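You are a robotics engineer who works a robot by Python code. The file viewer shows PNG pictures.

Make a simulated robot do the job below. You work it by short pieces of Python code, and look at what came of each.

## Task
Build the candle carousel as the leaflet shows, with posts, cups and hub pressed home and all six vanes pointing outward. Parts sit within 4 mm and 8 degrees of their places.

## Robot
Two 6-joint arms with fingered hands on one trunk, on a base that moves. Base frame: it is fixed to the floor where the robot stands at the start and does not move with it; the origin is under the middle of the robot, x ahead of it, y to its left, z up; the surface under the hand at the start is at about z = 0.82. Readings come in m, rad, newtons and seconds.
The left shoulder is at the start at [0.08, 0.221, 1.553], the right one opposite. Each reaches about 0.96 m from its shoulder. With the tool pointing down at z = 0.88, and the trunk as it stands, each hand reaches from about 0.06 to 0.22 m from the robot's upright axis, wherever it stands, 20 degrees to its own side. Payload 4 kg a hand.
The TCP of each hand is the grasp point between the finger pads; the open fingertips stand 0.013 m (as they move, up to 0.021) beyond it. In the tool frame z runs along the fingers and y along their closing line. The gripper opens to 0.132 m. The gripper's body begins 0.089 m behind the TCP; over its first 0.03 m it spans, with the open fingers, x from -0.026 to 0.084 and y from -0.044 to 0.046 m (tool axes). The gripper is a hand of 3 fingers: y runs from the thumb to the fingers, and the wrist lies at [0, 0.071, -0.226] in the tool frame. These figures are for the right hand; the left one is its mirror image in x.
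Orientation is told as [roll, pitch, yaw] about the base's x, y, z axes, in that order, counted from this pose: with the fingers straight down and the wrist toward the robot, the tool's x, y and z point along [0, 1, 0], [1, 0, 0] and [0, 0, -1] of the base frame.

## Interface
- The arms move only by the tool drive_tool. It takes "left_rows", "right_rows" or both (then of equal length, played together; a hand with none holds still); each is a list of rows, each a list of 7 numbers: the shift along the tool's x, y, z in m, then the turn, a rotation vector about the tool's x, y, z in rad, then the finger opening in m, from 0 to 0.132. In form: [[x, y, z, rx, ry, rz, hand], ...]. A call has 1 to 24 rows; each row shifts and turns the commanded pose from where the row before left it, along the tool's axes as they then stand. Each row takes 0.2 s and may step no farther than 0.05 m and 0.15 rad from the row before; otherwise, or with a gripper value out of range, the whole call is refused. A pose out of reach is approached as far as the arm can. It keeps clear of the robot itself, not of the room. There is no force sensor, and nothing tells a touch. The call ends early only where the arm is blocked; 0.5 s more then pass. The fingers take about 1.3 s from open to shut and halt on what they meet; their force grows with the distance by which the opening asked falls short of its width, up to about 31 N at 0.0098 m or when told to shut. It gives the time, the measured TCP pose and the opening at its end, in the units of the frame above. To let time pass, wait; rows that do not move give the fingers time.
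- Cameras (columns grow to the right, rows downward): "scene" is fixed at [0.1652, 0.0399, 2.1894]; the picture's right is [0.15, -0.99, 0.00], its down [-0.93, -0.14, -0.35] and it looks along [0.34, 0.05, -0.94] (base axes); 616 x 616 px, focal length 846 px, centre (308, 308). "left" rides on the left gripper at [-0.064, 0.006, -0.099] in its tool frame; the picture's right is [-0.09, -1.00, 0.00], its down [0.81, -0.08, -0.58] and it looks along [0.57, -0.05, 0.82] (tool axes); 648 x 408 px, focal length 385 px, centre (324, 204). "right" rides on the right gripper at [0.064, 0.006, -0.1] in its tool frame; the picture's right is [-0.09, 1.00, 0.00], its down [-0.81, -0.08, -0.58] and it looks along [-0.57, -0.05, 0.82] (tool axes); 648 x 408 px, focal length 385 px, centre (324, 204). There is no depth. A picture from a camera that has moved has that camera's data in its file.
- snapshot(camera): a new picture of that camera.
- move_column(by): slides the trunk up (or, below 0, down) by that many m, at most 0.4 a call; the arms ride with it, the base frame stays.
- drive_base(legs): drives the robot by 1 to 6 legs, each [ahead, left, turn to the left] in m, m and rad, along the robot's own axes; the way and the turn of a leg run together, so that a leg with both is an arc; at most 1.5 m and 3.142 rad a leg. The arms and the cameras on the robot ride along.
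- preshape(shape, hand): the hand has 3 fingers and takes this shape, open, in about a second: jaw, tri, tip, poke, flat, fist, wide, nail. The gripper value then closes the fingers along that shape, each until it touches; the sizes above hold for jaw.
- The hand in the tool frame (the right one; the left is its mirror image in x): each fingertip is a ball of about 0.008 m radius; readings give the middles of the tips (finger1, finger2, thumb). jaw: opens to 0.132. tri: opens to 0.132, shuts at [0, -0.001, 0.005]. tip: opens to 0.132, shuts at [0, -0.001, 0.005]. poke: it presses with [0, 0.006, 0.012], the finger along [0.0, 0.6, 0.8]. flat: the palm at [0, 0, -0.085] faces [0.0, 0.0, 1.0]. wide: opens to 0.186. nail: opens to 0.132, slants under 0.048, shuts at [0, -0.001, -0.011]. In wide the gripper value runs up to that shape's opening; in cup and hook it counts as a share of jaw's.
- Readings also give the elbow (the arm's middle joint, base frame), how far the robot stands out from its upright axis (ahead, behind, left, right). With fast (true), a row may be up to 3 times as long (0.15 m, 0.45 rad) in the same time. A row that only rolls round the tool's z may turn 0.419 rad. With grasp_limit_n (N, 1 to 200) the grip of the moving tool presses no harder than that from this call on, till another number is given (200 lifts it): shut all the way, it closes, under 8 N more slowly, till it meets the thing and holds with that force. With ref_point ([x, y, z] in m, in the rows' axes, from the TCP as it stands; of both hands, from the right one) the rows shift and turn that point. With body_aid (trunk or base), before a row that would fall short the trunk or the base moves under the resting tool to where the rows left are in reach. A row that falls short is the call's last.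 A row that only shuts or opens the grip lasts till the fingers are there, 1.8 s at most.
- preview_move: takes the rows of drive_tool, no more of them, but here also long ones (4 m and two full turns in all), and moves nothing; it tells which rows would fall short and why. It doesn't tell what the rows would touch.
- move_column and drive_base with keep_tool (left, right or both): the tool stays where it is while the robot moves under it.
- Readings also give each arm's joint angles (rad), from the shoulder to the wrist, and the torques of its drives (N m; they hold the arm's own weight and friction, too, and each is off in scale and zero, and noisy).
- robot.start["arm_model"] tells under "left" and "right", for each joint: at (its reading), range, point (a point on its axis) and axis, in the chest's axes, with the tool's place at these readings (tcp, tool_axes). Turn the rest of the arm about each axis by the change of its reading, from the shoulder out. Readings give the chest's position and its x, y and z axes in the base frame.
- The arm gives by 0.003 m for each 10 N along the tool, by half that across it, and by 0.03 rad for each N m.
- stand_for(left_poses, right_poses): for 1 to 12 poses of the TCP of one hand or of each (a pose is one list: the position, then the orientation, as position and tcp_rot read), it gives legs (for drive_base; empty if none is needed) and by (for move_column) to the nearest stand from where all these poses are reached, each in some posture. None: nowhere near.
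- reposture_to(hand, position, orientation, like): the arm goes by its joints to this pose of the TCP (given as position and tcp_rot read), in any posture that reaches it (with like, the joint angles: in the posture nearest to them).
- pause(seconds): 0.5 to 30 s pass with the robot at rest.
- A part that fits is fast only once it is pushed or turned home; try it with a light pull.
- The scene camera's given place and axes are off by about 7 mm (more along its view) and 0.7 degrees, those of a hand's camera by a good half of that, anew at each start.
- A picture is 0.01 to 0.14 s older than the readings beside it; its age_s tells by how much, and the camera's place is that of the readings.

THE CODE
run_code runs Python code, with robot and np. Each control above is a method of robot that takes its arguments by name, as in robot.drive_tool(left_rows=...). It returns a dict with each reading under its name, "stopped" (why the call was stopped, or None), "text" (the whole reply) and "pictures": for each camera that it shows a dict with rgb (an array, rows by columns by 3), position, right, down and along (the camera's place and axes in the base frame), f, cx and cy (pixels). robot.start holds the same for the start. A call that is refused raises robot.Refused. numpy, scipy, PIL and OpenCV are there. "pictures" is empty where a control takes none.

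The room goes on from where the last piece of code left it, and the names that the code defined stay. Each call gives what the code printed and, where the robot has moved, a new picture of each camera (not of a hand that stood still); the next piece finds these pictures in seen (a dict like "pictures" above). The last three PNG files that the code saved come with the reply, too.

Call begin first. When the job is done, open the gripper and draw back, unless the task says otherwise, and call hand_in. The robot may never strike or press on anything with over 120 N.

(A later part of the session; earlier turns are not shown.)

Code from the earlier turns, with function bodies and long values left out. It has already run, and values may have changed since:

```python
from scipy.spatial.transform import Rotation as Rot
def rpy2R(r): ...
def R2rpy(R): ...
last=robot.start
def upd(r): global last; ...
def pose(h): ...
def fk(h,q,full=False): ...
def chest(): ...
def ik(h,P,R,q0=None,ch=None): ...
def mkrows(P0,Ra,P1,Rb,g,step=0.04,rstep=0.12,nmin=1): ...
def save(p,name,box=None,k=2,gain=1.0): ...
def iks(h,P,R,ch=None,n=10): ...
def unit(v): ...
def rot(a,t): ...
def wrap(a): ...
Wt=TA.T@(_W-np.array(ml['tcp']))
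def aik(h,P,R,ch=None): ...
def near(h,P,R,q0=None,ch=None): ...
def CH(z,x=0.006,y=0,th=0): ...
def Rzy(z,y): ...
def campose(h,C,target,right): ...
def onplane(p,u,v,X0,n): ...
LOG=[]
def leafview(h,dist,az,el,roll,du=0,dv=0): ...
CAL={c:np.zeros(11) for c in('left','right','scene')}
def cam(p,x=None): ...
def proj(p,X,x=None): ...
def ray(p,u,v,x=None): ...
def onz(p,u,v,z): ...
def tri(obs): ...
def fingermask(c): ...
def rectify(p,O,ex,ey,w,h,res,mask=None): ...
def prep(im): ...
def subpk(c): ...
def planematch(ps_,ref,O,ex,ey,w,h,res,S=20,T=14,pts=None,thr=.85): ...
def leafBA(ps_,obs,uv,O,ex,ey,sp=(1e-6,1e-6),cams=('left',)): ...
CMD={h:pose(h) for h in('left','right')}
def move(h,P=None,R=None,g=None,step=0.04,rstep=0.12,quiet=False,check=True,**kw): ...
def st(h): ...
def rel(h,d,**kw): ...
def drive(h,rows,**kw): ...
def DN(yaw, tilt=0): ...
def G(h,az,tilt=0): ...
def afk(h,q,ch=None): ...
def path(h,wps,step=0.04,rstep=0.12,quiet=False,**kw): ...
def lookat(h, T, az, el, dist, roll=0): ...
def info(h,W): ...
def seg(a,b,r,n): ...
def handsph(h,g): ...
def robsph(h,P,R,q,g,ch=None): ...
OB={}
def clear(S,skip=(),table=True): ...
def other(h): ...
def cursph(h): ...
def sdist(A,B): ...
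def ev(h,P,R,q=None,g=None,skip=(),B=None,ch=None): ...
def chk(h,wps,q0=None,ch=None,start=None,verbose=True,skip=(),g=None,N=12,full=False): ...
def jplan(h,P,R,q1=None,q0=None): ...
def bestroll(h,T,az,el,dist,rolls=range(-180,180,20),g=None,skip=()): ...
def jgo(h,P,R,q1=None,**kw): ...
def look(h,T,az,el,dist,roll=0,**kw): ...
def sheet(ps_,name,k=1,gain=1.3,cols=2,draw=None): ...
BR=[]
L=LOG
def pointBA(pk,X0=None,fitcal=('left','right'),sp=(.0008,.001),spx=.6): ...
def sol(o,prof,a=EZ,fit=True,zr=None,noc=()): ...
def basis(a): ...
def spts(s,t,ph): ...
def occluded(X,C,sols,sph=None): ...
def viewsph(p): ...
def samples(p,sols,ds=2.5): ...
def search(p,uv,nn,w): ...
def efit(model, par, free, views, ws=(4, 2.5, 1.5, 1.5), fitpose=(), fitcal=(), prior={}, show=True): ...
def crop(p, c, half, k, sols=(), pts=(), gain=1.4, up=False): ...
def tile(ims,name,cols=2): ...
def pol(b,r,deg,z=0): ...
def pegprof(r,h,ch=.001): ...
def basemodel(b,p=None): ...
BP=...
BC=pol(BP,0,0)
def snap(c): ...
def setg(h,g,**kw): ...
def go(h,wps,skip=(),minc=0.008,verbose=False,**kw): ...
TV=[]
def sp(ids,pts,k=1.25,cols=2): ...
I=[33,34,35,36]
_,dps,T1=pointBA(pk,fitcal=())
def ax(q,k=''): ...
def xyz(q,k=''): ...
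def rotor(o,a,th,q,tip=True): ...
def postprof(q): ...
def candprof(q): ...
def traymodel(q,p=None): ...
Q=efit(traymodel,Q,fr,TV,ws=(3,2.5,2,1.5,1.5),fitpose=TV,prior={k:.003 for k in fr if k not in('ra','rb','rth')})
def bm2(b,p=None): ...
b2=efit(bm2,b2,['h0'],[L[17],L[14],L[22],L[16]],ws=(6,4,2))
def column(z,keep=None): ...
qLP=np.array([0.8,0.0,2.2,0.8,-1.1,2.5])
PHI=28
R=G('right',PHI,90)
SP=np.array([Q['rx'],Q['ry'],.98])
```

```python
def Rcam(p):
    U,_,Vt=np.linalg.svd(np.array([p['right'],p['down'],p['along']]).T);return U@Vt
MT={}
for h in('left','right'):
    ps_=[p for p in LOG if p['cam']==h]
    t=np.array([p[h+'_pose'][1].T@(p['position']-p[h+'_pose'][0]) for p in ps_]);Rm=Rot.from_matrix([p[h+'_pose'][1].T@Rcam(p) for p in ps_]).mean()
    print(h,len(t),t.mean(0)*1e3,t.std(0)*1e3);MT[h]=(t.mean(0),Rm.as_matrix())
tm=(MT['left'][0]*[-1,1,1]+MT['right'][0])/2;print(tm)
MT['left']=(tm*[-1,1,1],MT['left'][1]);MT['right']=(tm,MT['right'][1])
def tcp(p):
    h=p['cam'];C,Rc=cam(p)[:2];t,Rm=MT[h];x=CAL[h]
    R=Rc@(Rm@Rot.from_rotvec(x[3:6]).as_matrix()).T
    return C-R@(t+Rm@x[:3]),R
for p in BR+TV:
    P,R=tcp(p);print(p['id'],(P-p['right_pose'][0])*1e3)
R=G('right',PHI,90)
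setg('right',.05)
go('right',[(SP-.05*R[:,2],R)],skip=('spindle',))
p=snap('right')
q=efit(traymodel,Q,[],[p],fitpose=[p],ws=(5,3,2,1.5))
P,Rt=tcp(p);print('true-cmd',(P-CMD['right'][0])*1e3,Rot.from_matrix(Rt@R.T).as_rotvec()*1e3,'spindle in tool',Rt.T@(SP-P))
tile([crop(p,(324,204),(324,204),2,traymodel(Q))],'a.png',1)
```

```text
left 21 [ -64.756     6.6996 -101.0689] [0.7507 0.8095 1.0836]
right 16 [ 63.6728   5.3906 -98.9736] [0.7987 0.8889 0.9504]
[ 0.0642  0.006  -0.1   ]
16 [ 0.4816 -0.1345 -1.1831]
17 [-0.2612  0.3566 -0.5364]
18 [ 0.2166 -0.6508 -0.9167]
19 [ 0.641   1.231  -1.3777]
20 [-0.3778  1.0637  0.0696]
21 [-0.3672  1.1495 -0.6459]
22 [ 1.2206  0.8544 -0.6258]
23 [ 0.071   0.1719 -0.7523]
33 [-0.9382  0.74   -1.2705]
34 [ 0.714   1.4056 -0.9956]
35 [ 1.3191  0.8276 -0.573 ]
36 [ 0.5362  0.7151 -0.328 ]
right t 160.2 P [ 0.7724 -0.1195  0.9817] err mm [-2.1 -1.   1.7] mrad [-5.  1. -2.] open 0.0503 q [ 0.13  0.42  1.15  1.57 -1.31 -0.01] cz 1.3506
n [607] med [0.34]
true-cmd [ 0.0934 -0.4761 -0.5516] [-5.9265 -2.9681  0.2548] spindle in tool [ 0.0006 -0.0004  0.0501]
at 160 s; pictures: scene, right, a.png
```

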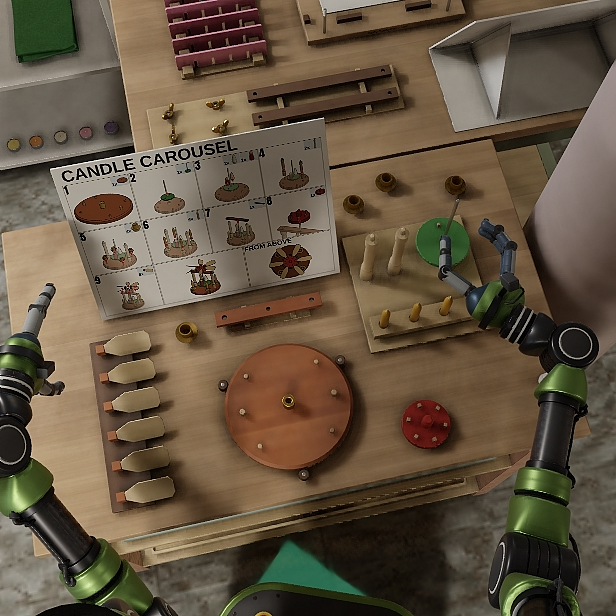

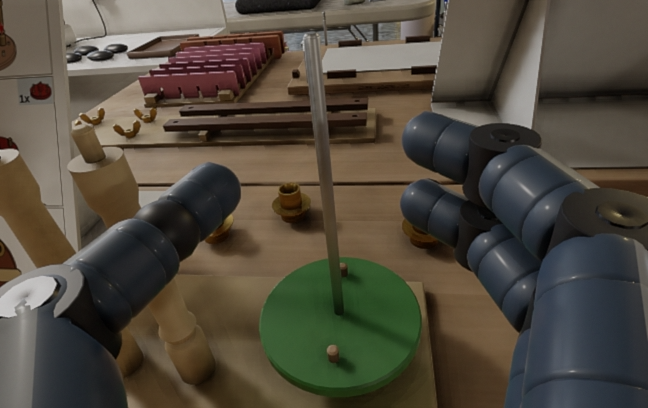

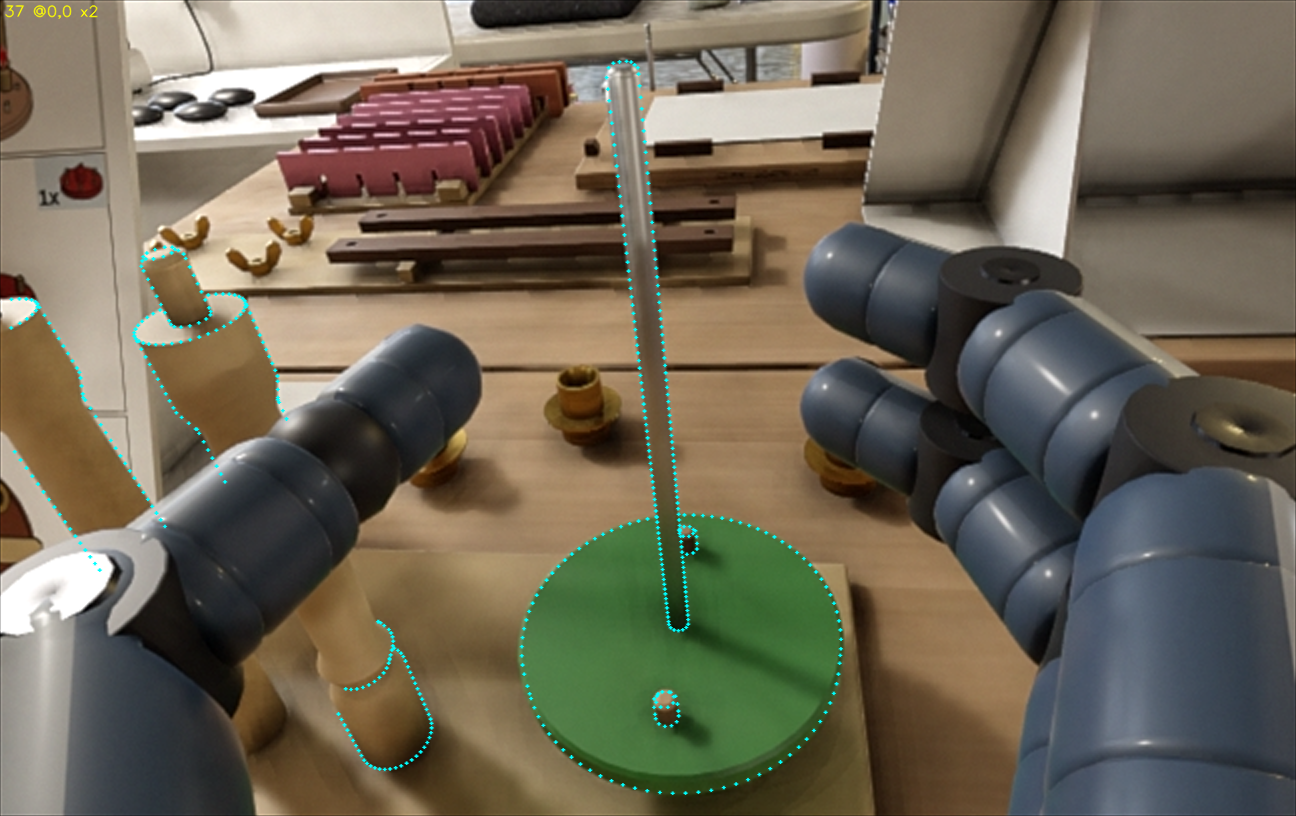

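```python
def handsph(h,g):
    s=1 if h=='right' else -1;y=g/2+0.0085;o=[]
    for x in(.012,-.012):
        a=[x,y,.005];b=[x,y+.013*(1-g/.132),-.016];c=[x,.033+.3*g,-.047];d=[x,.022,-.088]
        o+=[seg(a,b,.0095,4),seg(b,c,.0115,4),seg(c,d,.012,4)]
    a=np.array([0,-y,.004]);c=np.array([0,-(.045+.23*g),-.030-.06*g]);b=(a+c)/2
    o+=[seg(a,b,.0098,4),seg(b,c,.012,4),seg(c,[0,-.036,-.085],.0135,4)]
    o+=[seg([0,0,-.115],[0,0,-.14],.042,2),seg([s*.064,.006,-.108],[s*.04,.006,-.13],.022,2),seg([0,0,-.14],Wt,.04,5),np.array([[*Wt,.06]])]
    return np.vstack(o)
def tips(h): print(h,'open',last[h+'_opening'],'tips',np.round(np.array(last[h+'_fingertips'])*1e3,1).tolist())
R=G('right',PHI,90)
go('right',[(SP-.0035*R[:,2]-.0004*R[:,1],R)],skip=('spindle',),step=.015)
setg('right',.02);tips('right')
setg('right',0,grasp_limit_n=15);tips('right');upd(robot.pause(seconds=.5));tips('right');st('right')
p=snap('right')
tile([crop(p,(324,204),(324,204),2,traymodel(Q))],'a.png',1)
```

```text
right t 161.5 P [ 0.8143 -0.0965  0.9806] err mm [-1.  -0.2  0.6] mrad [-3. -1.  2.] open 0.0503 q [ 0.08  0.56  0.92  1.6  -1.27 -0.1 ] cz 1.3517
right open 0.0184 tips [[11.7, 17.9, 4.4], [-12.0, 17.5, 5.6], [0.3, -17.3, 4.3]]
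right open 0.0 tips [[11.3, 3.0, 3.9], [-12.4, 2.9, 3.9], [0.3, -1.9, 0.5]]
right open 0.0 tips [[12.3, 3.5, 4.1], [-12.4, 2.9, 3.9], [0.3, -1.9, 0.5]]
right t 164.9 P [ 0.8143 -0.0967  0.9807] err mm [-1.  -0.4  0.7] mrad [-4.  2. -1.] open 0.0 q [ 0.08  0.56  0.92  1.6  -1.27 -0.1 ] cz 1.3517
at 165 s; pictures: scene, right, a.png
```

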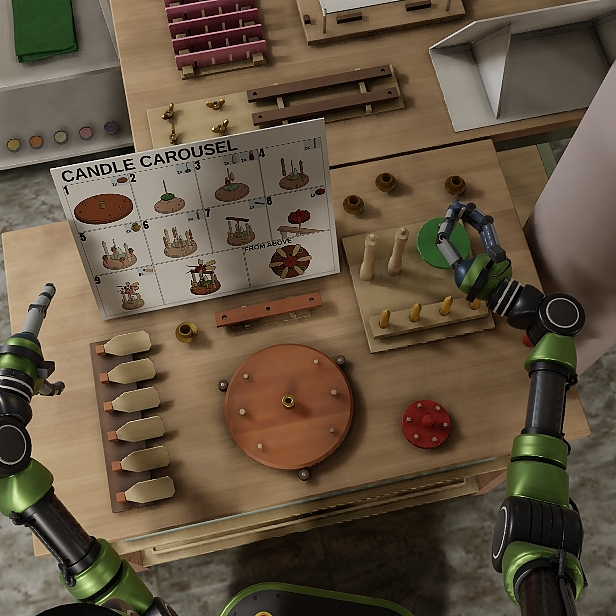

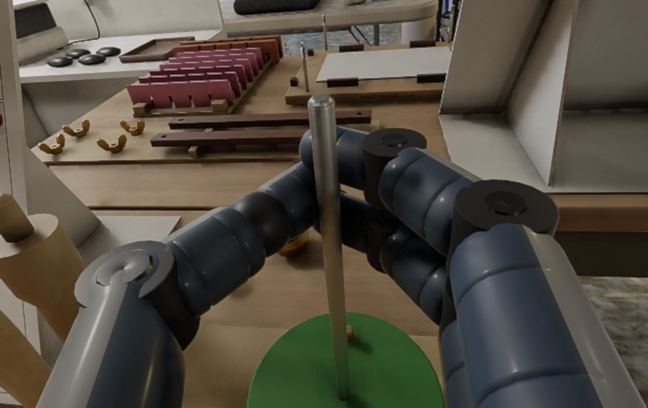

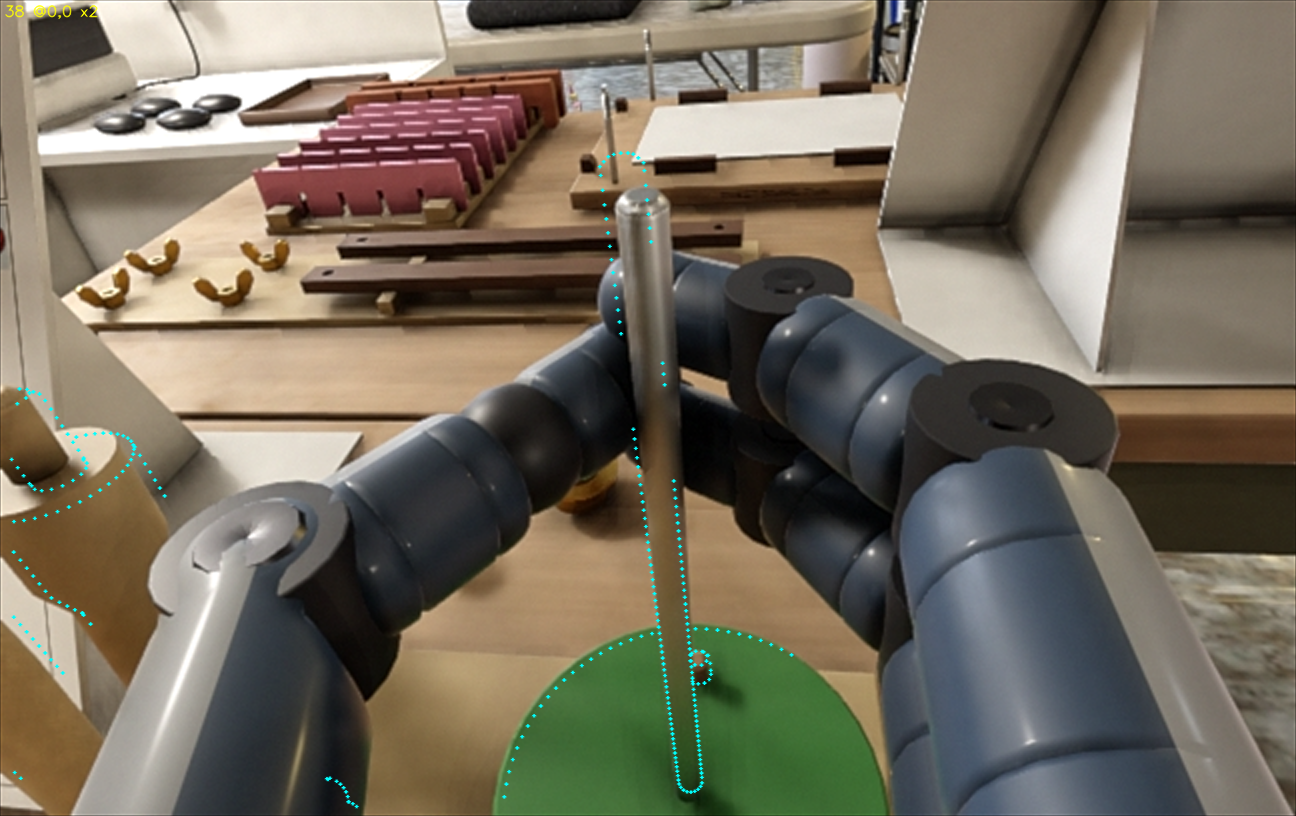

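```python
def tipsW(h,p=None):
    P,R=tcp(p) if p is not None else pose(h);return [P+R@np.array(t) for t in last[h+'_fingertips']]
p38=p;p37=L[37]
P,R=tcp(p37)
for t in([.012,.0335,.006],[-.012,.0335,.006],[0,-.0335,.004]):
    X=P+R@np.array(t);print(t,proj(p37,X)*2,'r px(2x)',2*385*.008/((X-cam(p37)[0])@cam(p37)[1][:,2]))
P,R=tcp(p38)
for X in tipsW('right',p38): print(proj(p38,X)*2)
d=ray(p38,321,100);C=cam(p38)[0];X=C+d*(1.0143-C[2])/d[2];print('top in tool',R.T@(X-P))
setg('right',.02);tips('right');upd(robot.pause(seconds=1))
p=snap('right')
q=efit(traymodel,Q,['rx','ry','ra','rb','rz'],[p],fitpose=[p],ws=(8,5,3,2,1.5),prior=dict(rx=.002,ry=.002,rz=.001))
tile([crop(p,(324,204),(324,204),2,traymodel(q),pts=tipsW('right',p))],'a.png',1)
```

```text
[0.012, 0.0335, 0.006] [856.5839 270.9856] r px(2x) 54.620934921949406
[-0.012, 0.0335, 0.006] [847.7582 404.2865] r px(2x) 48.655686452851455
[0, -0.0335, 0.004] [427.4225 381.7673] r px(2x) 50.435170334232026
[652.483 292.298]
[662.6764 427.5482]
[624.4256 376.8544]
top in tool [ 0.0327  0.0042 -0.0132]
right open 0.0197 tips [[12.5, 17.7, 5.1], [-12.5, 18.1, 5.6], [-0.2, -19.5, 4.0]]
n [328] med [0.31]
rx=816.17(0.23) ry=-97.30(0.39) ra=-59.34(2.17) rb=-53.85(1.64) rz=862.96(0.29)
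at 167 s; pictures: scene, right, a.png
```

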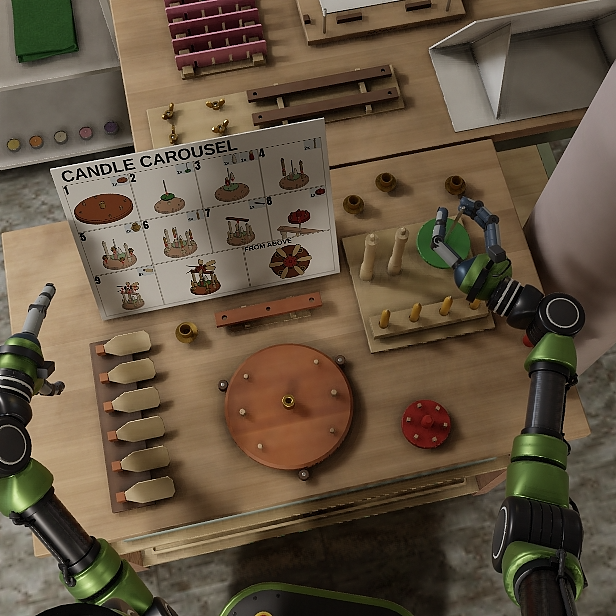

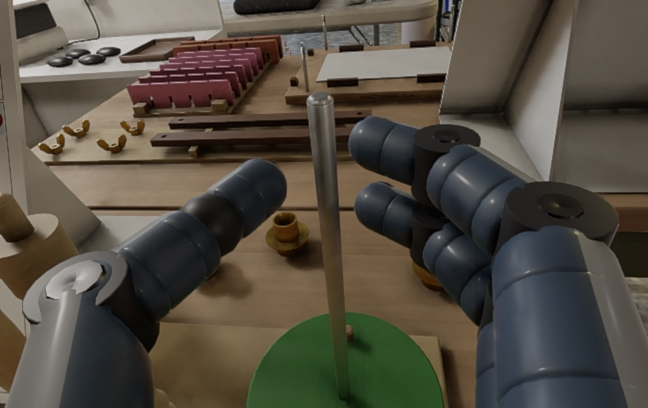

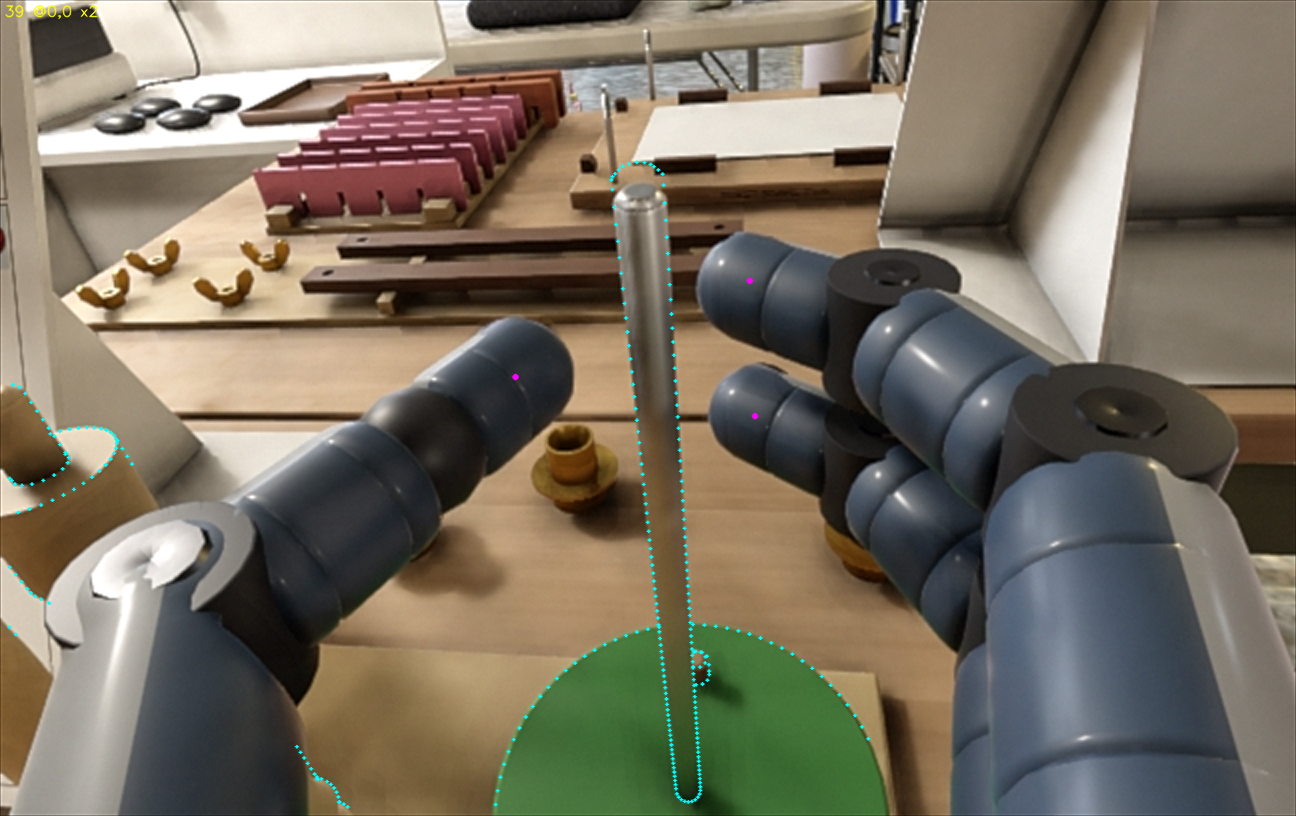

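```python
p39=p
setg('right',.05)
R=CMD['right'][1]
go('right',[(CMD['right'][0]-.06*R[:,2]+[0,0,.01],R)],skip=('spindle',),step=.02)
p40=snap('right')
q0=dict(Q);q0.update(rx=.8165,ry=-.097,rz=.8612,ra=-.07,rb=-.058)
q=efit(traymodel,q0,['rx','ry','ra','rb','rz','rth'],[p39,p40],fitpose=[p39,p40],ws=(8,5,3,2,1.5),prior=dict(rx=.002,ry=.002,rz=.001,ra=.05,rb=.05,rth=.1))
tile([crop(p,(324,204),(200,204),2,traymodel(q)) for p in(p39,p40)],'a.png',2)
```

```text
right t 169.0 P [ 0.7616 -0.1251  0.9914] err mm [-0.8 -0.6  1.4] mrad [-4.  3. -1.] open 0.0496 q [ 0.14  0.39  1.23  1.56 -1.33  0.04] cz 1.3509
n [324, 620] med [0.25, 0.31]
rx=816.55(0.14) ry=-97.03(0.18) ra=-75.11(1.37) rb=-63.79(0.99) rz=861.46(0.15) rth=366.37(4.08)
at 169 s; pictures: scene, right, a.png
```

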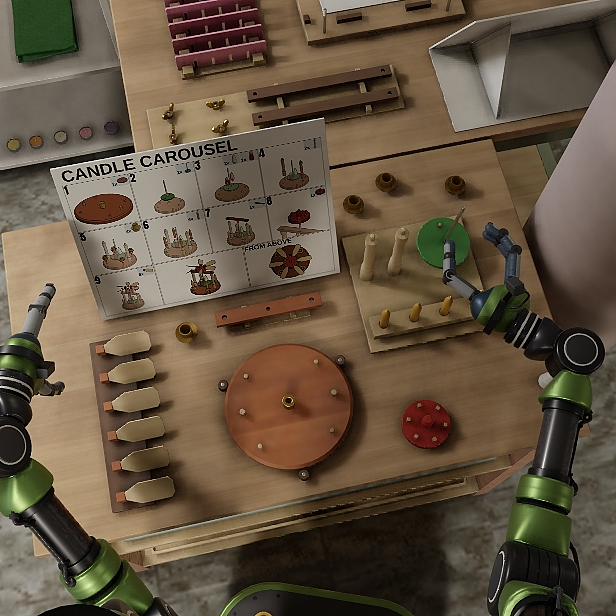

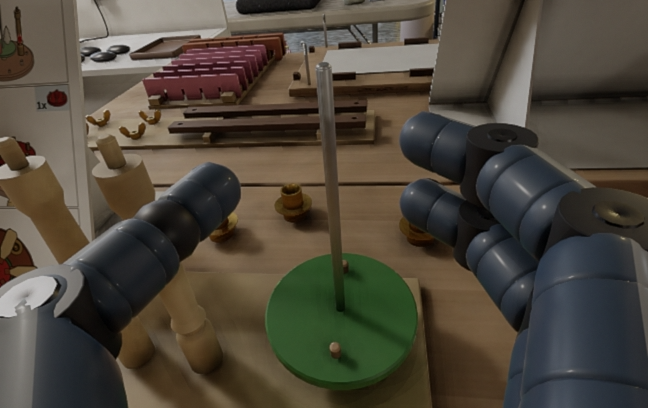

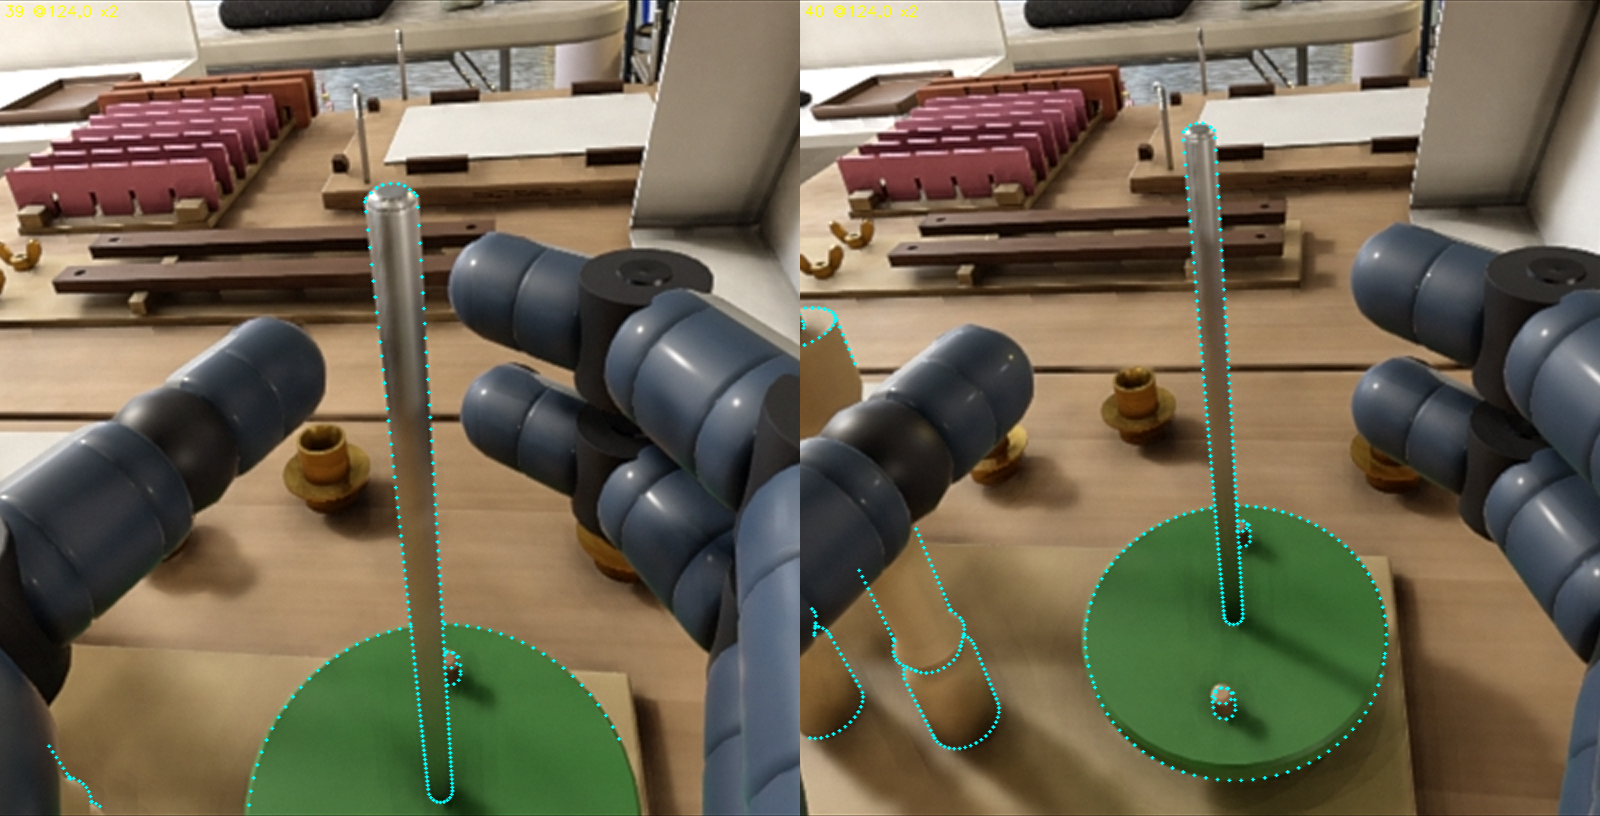

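```python
def Rxz(x,z):
    x=unit(x);z=unit(np.array(z,float)-x*(x@np.array(z,float)));return np.array([x,np.cross(z,x),z]).T
qt=q;a=ax(q,'r');GP=xyz(q,'r')+a*.118
R=Rxz(a,[np.cos(np.radians(PHI)),np.sin(np.radians(PHI)),0])
go('right',[(GP-.04*R[:,2],R),(GP-.005*R[:,2],R)],skip=('spindle',),step=.015,minc=.005)
setg('right',.016);p=snap('right')
efit(traymodel,qt,[],[p],fitpose=[p],ws=(6,4,2,1.5));P,Rt=tcp(p);print('rod in tool',Rt.T@(GP-P)*1e3,Rt.T@a);tips('right')
tile([crop(p,(324,204),(324,204),2,traymodel(qt),pts=tipsW('right',p))],'a.png',1)
```

```text
Traceback (most recent call last):
  File "code40", line 6, in <module>
    go('right',[(GP-.04*R[:,2],R),(GP-.005*R[:,2],R)],skip=('spindle',),step=.015,minc=.005)
    ~~^^^^^^^^^^^^^^^^^^^^^^^^^^^^^^^^^^^^^^^^^^^^^^^^^^^^^^^^^^^^^^^^^^^^^^^^^^^^^^^^^^^^^^
  File "code28", line 5, in go
    raise Exception('plan refused: margin %.2f clear %s jump %.2f'%(mm,cl,jump))
Exception: plan refused: margin 0.68 clear (0.002, 'tree') jump 0.05
at 169 s; pictures: none, as the robot has not moved
```

```python
PHI=20;GP=xyz(q,'r')+a*.128
R=Rxz(a,[np.cos(np.radians(PHI)),np.sin(np.radians(PHI)),0])
go('right',[(GP-.04*R[:,2],R),(GP-.005*R[:,2],R)],skip=('spindle',),step=.015,minc=.005,verbose=True)
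setg('right',.016);p=snap('right')
efit(traymodel,qt,[],[p],fitpose=[p],ws=(6,4,2,1.5));P,Rt=tcp(p);print('rod in tool',Rt.T@(GP-P)*1e3,Rt.T@a);tips('right')
tile([crop(p,(324,204),(324,204),2,traymodel(qt),pts=tipsW('right',p))],'a.png',1)
```

```text
wp [ 0.7695 -0.1187  0.9852] q [ 0.08  0.36  1.17  1.69 -1.13 -0.12] margin 0.87 min 0.7 jump 0.04 clear (0.015, 'tree')
wp [ 0.8023 -0.1068  0.9884] q [ 0.05  0.46  1.02  1.72 -1.11 -0.18] margin 0.89 min 0.7 jump 0.04 clear (0.015, 'tree')
right t 170.4 P [ 0.8011 -0.1075  0.9903] err mm [-1.2 -0.7  1.9] mrad [-4. -4. -0.] open 0.0496 q [ 0.06  0.44  1.07  1.71 -1.11 -0.16] cz 1.3509
n [286] med [0.52]
rod in tool [0.9283 0.7162 2.9943] [0.9999 0.011  0.0021]
right open 0.0159 tips [[11.6, 15.2, 5.3], [-12.2, 14.7, 4.8], [-0.3, -15.5, 3.4]]
at 172 s; pictures: scene, right, a.png
```

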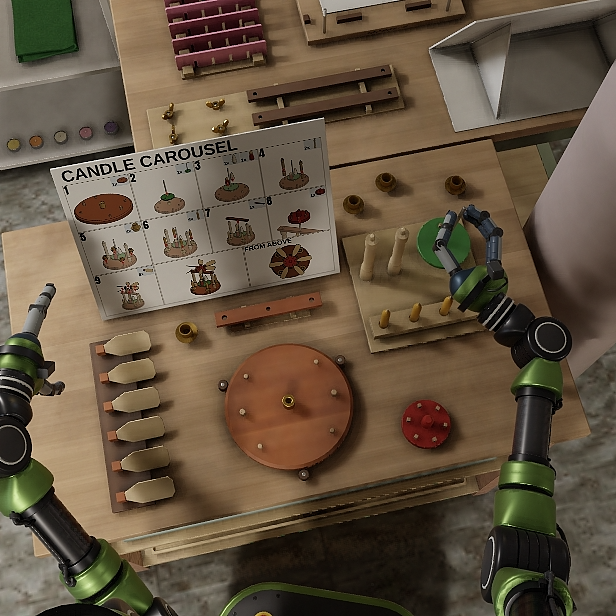

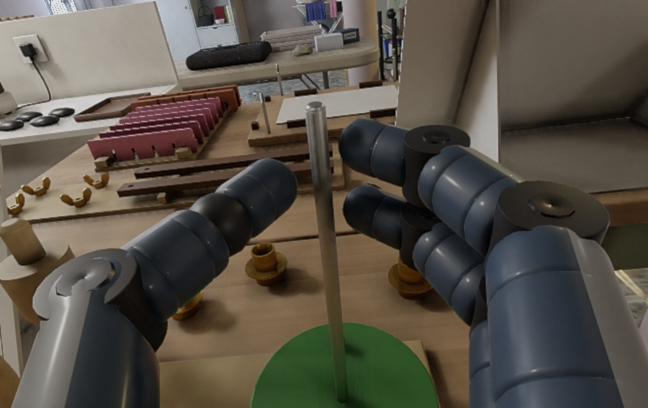

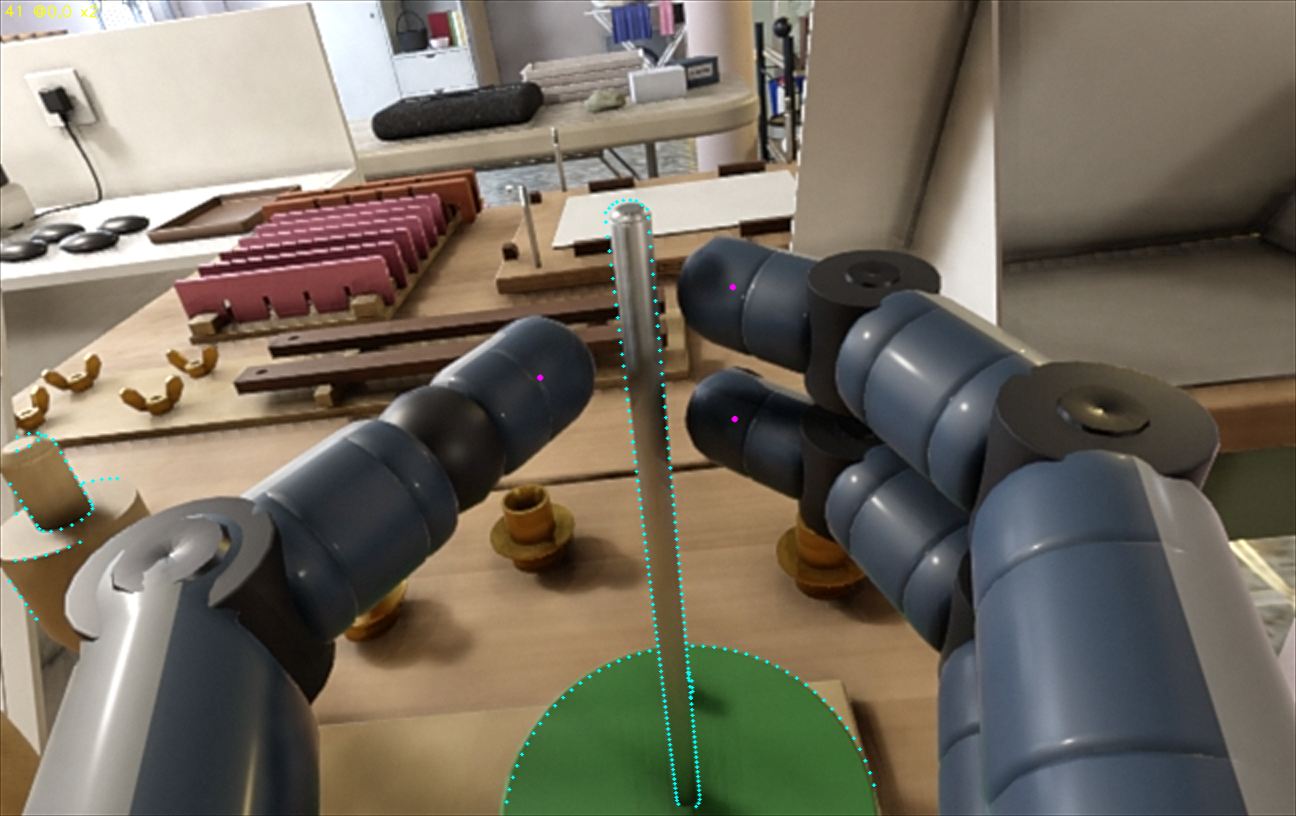

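```python
R=CMD['right'][1]
move('right',CMD['right'][0]-.0013*R[:,2]+.0005*R[:,1])
setg('right',0,grasp_limit_n=5);tips('right');upd(robot.pause(seconds=.7));tips('right')
p=snap('right')
q=efit(traymodel,qt,['ra','rb','rx','ry'],[p],fitpose=[p],ws=(6,4,2,1.5),prior=dict(rx=.001,ry=.001,ra=.03,rb=.03));P,Rt=tcp(p);print('rod in tool',Rt.T@(xyz(q,'r')+ax(q,'r')*.128-P)*1e3,Rt.T@ax(q,'r'))
tile([crop(p,(324,204),(324,204),2,traymodel(q),pts=tipsW('right',p))],'a.png',1)
```

```text
right t 172.3 P [ 0.8005 -0.1076  0.9886] err mm [-0.8  0.2  0.3] mrad [-3. -2. -2.] open 0.0159 q [ 0.06  0.44  1.07  1.7  -1.11 -0.16] cz 1.3509
right open 0.0002 tips [[12.9, 5.3, 3.8], [-12.1, 6.9, 4.0], [0.2, -5.1, 3.2]]
right open 0.0002 tips [[12.9, 5.3, 3.8], [-12.1, 6.9, 4.0], [0.0, -5.0, 1.8]]
n [259] med [0.4]
ra=-61.21(3.26) rb=-71.42(2.01) rx=816.61(0.27) ry=-97.76(0.28)
rod in tool [0.6954 0.449  7.5881] [0.9998 0.0177 0.0118]
at 174 s; pictures: scene, right, a.png
```

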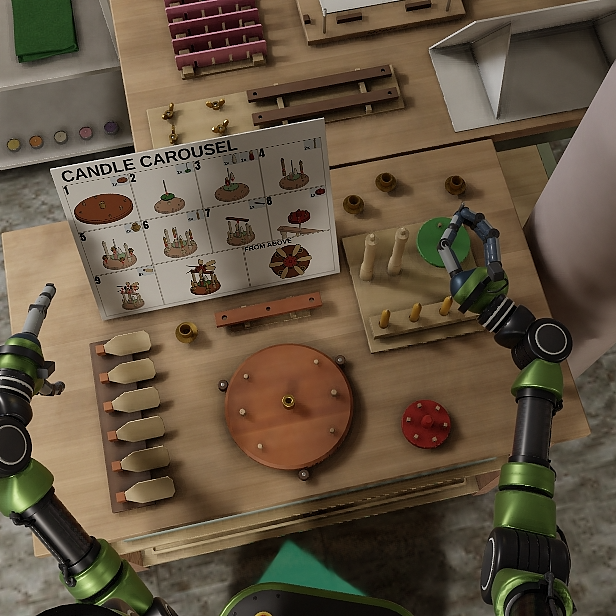

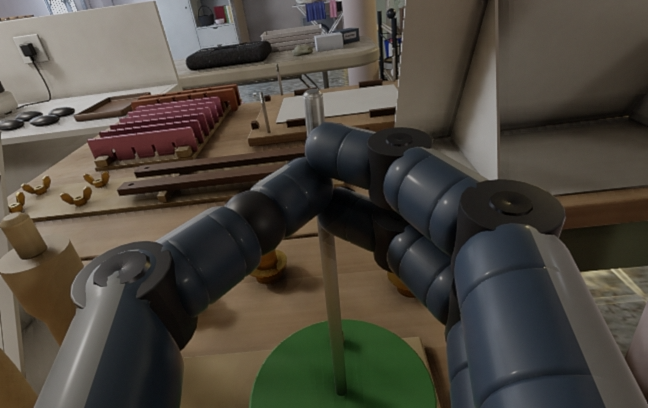

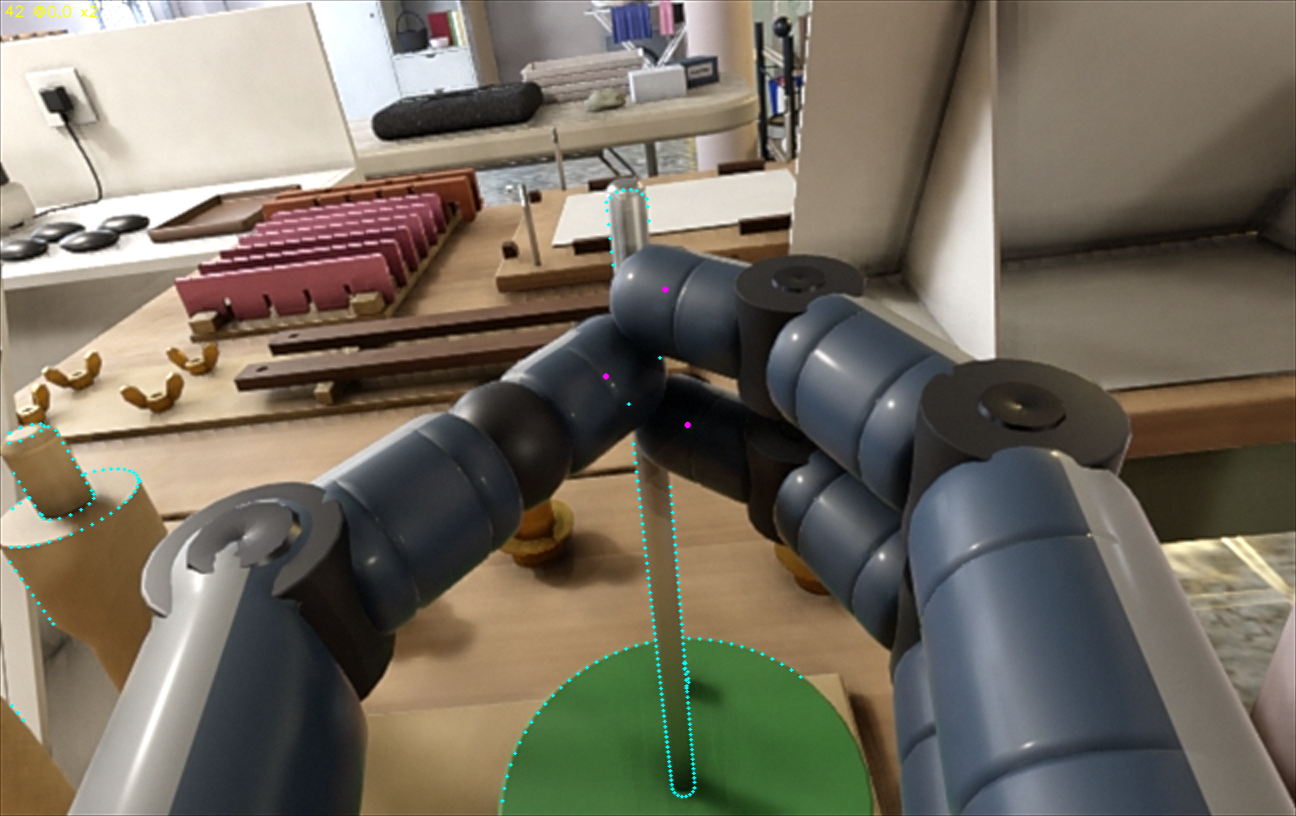

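```python
setg('right',.024)
OB['spindle']=(.807,-.105,.006,.82,1.015)
bestroll('left',GP,-45,30,.30,range(-180,180,20))
print(near('left',*CMD['left']))
```

```text
-180 [-0.37  0.63  1.68 -0.45 -1.58 -2.1 ] 0.43 (0.075, 'post1')
-180 [-0.37  0.63  1.68  2.69  1.58  1.04] 0.17 (0.075, 'post1')
-160 [-0.43  0.53  1.78 -0.55 -1.34 -2.28] 0.67 (0.09, 'other')
-160 [-0.43  0.53  1.78  2.59  1.34  0.86] 0.27 (0.09, 'other')
-140 [-0.46  0.41  1.85 -0.61 -1.05 -2.46] 0.54 (0.095, 'other')
-140 [-0.46  0.41  1.85  2.53  1.05  0.68] 0.33 (0.095, 'other')
-120 [-0.45  0.3   1.88 -0.6  -0.73 -2.67] 0.33 (0.08, 'post1')
-120 [-0.45  0.3   1.88  2.54  0.73  0.47] 0.32 (0.08, 'post1')
-100 [-0.41  0.21  1.88  2.74  0.39  0.1 ] 0.13 (0.063, 'post1')
-80 [-0.34  0.15  1.85  0.79 -0.21  1.87] 0.72 (0.047, 'post1')
-80 [-0.34  0.15  1.85 -2.35  0.21 -1.27] 0.51 (0.047, 'post1')
-60 [-0.25  0.14  1.78  1.59 -0.49  0.88] 0.79 (0.038, 'post1')
-60 [-0.25  0.14  1.78 -1.55  0.49 -2.26] 0.74 (0.038, 'post1')
-40 [-0.15  0.18  1.69  1.69 -0.85  0.57] 0.88 (0.044, 'post1')
-40 [-0.15  0.18  1.69 -1.45  0.85 -2.58] 0.43 (0.044, 'post1')
-20 [-0.07  0.27  1.58  1.65 -1.18  0.35] 0.83 (0.061, 'post1')
-20 [-0.07  0.27  1.58 -1.49  1.18 -2.79] 0.21 (0.061, 'post1')
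0 [-0.01  0.37  1.47  1.55 -1.47  0.15] 0.54 (0.081, 'post1')
20 [ 0.01  0.49  1.37  1.39 -1.7  -0.08] 0.31 (0.09, 'other')
40 [ 0.01  0.6   1.29  1.19 -1.87 -0.32] 0.14 (0.093, 'other')
40 [ 0.01  0.6   1.29 -1.95  1.87  2.82] 0.14 (0.093, 'other')
140 [-0.23  0.77  1.46 -0.09 -1.92 -1.66] 0.09 (0.042, 'post1')
160 [-0.31  0.72  1.57 -0.3  -1.78 -1.89] 0.23 (0.056, 'post1')
(array([ 0.8053, -0.0059,  2.2063,  0.8049, -1.1028,  2.4969]), 0.35933109068732305)
at 175 s; pictures: scene, right
```

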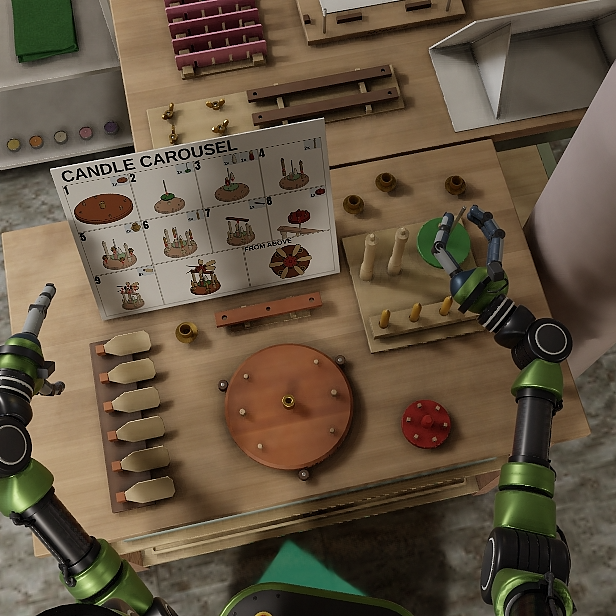

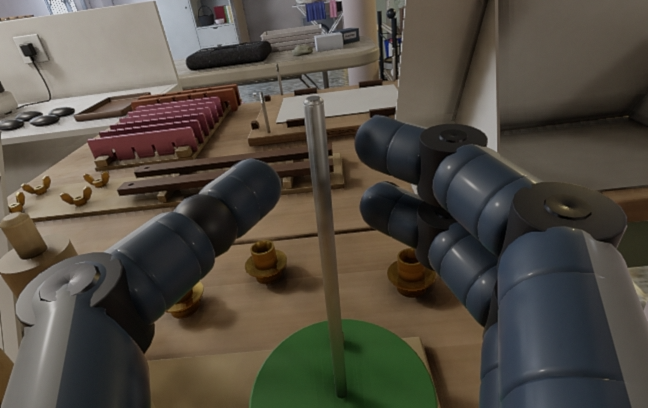

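```python
def jvia(h,qs,**kw):
    W=[];q0=near(h,*CMD[h])[0]
    for q1 in qs:
        q1=np.array(q1,float);N=int(np.abs(q1-q0).max()/.09)+2
        W+=[afk(h,q0+(q1-q0)*t)[:2] for t in np.linspace(0,1,N)[1:]];q0=q1
    return W
P,R=lookat('left',GP,-52,35,.27,-15);q1=aik('left',P,R)[0];print(q1,ev('left',P,R,q1[0]))
W=jvia('left',[[0.35,0.0,2.15,1.0,-1.2,1.3]])+[];W+=jplan('left',P,R,q1[0],np.array([0.35,0.0,2.15,1.0,-1.2,1.3]))
print(chk('left',W,verbose=False,full=True,N=2))
go('left',W,minc=.025)
pl=snap('left');pr=snap('right')
q=efit(traymodel,qt,['ra','rb','rx','ry','rz'],[pl,pr],fitpose=[pl,pr],ws=(6,4,2,1.5),prior=dict(rx=.001,ry=.001,rz=.001,ra=.03,rb=.03));P,Rt=tcp(pr);print('rod in tool',Rt.T@(xyz(q,'r')+ax(q,'r')*.128-P)*1e3,Rt.T@ax(q,'r'),'tcp-cmd',(P-CMD['right'][0])*1e3)
tile([crop(p,(324,204),(220,204),2,traymodel(q),pts=tipsW('right',pr)) for p in(pl,pr)],'a.png',2)
```

```text
(array([-0.0425,  0.4594,  1.3451,  1.5951, -1.3989,  0.3306]), 0.6081805691541373) (array([-0.0425,  0.4594,  1.3451,  1.5951, -1.3989,  0.3306]), 0.6081805691541373, (0.062, 'post1'))
(0.3612100549259494, (0.034, 'leaflet'), np.float64(0.044608340618638664))
left t 182.2 P [ 0.7326 -0.0077  1.0797] err mm [-2.5  0.   0.1] mrad [3. 1. 1.] open 0.1318 q [-0.04  0.44  1.39  1.59 -1.4   0.35] cz 1.3509
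n [353, 269] med [0.55, 0.37]
ra=-60.87(1.60) rb=-69.10(1.08) rx=816.85(0.14) ry=-97.18(0.20) rz=861.98(0.20)
rod in tool [-1.6898 -0.6569 10.1873] [0.9998 0.0159 0.015 ] tcp-cmd [-1.6199 -2.375   1.8858]
at 182 s; pictures: scene, left, a.png
```

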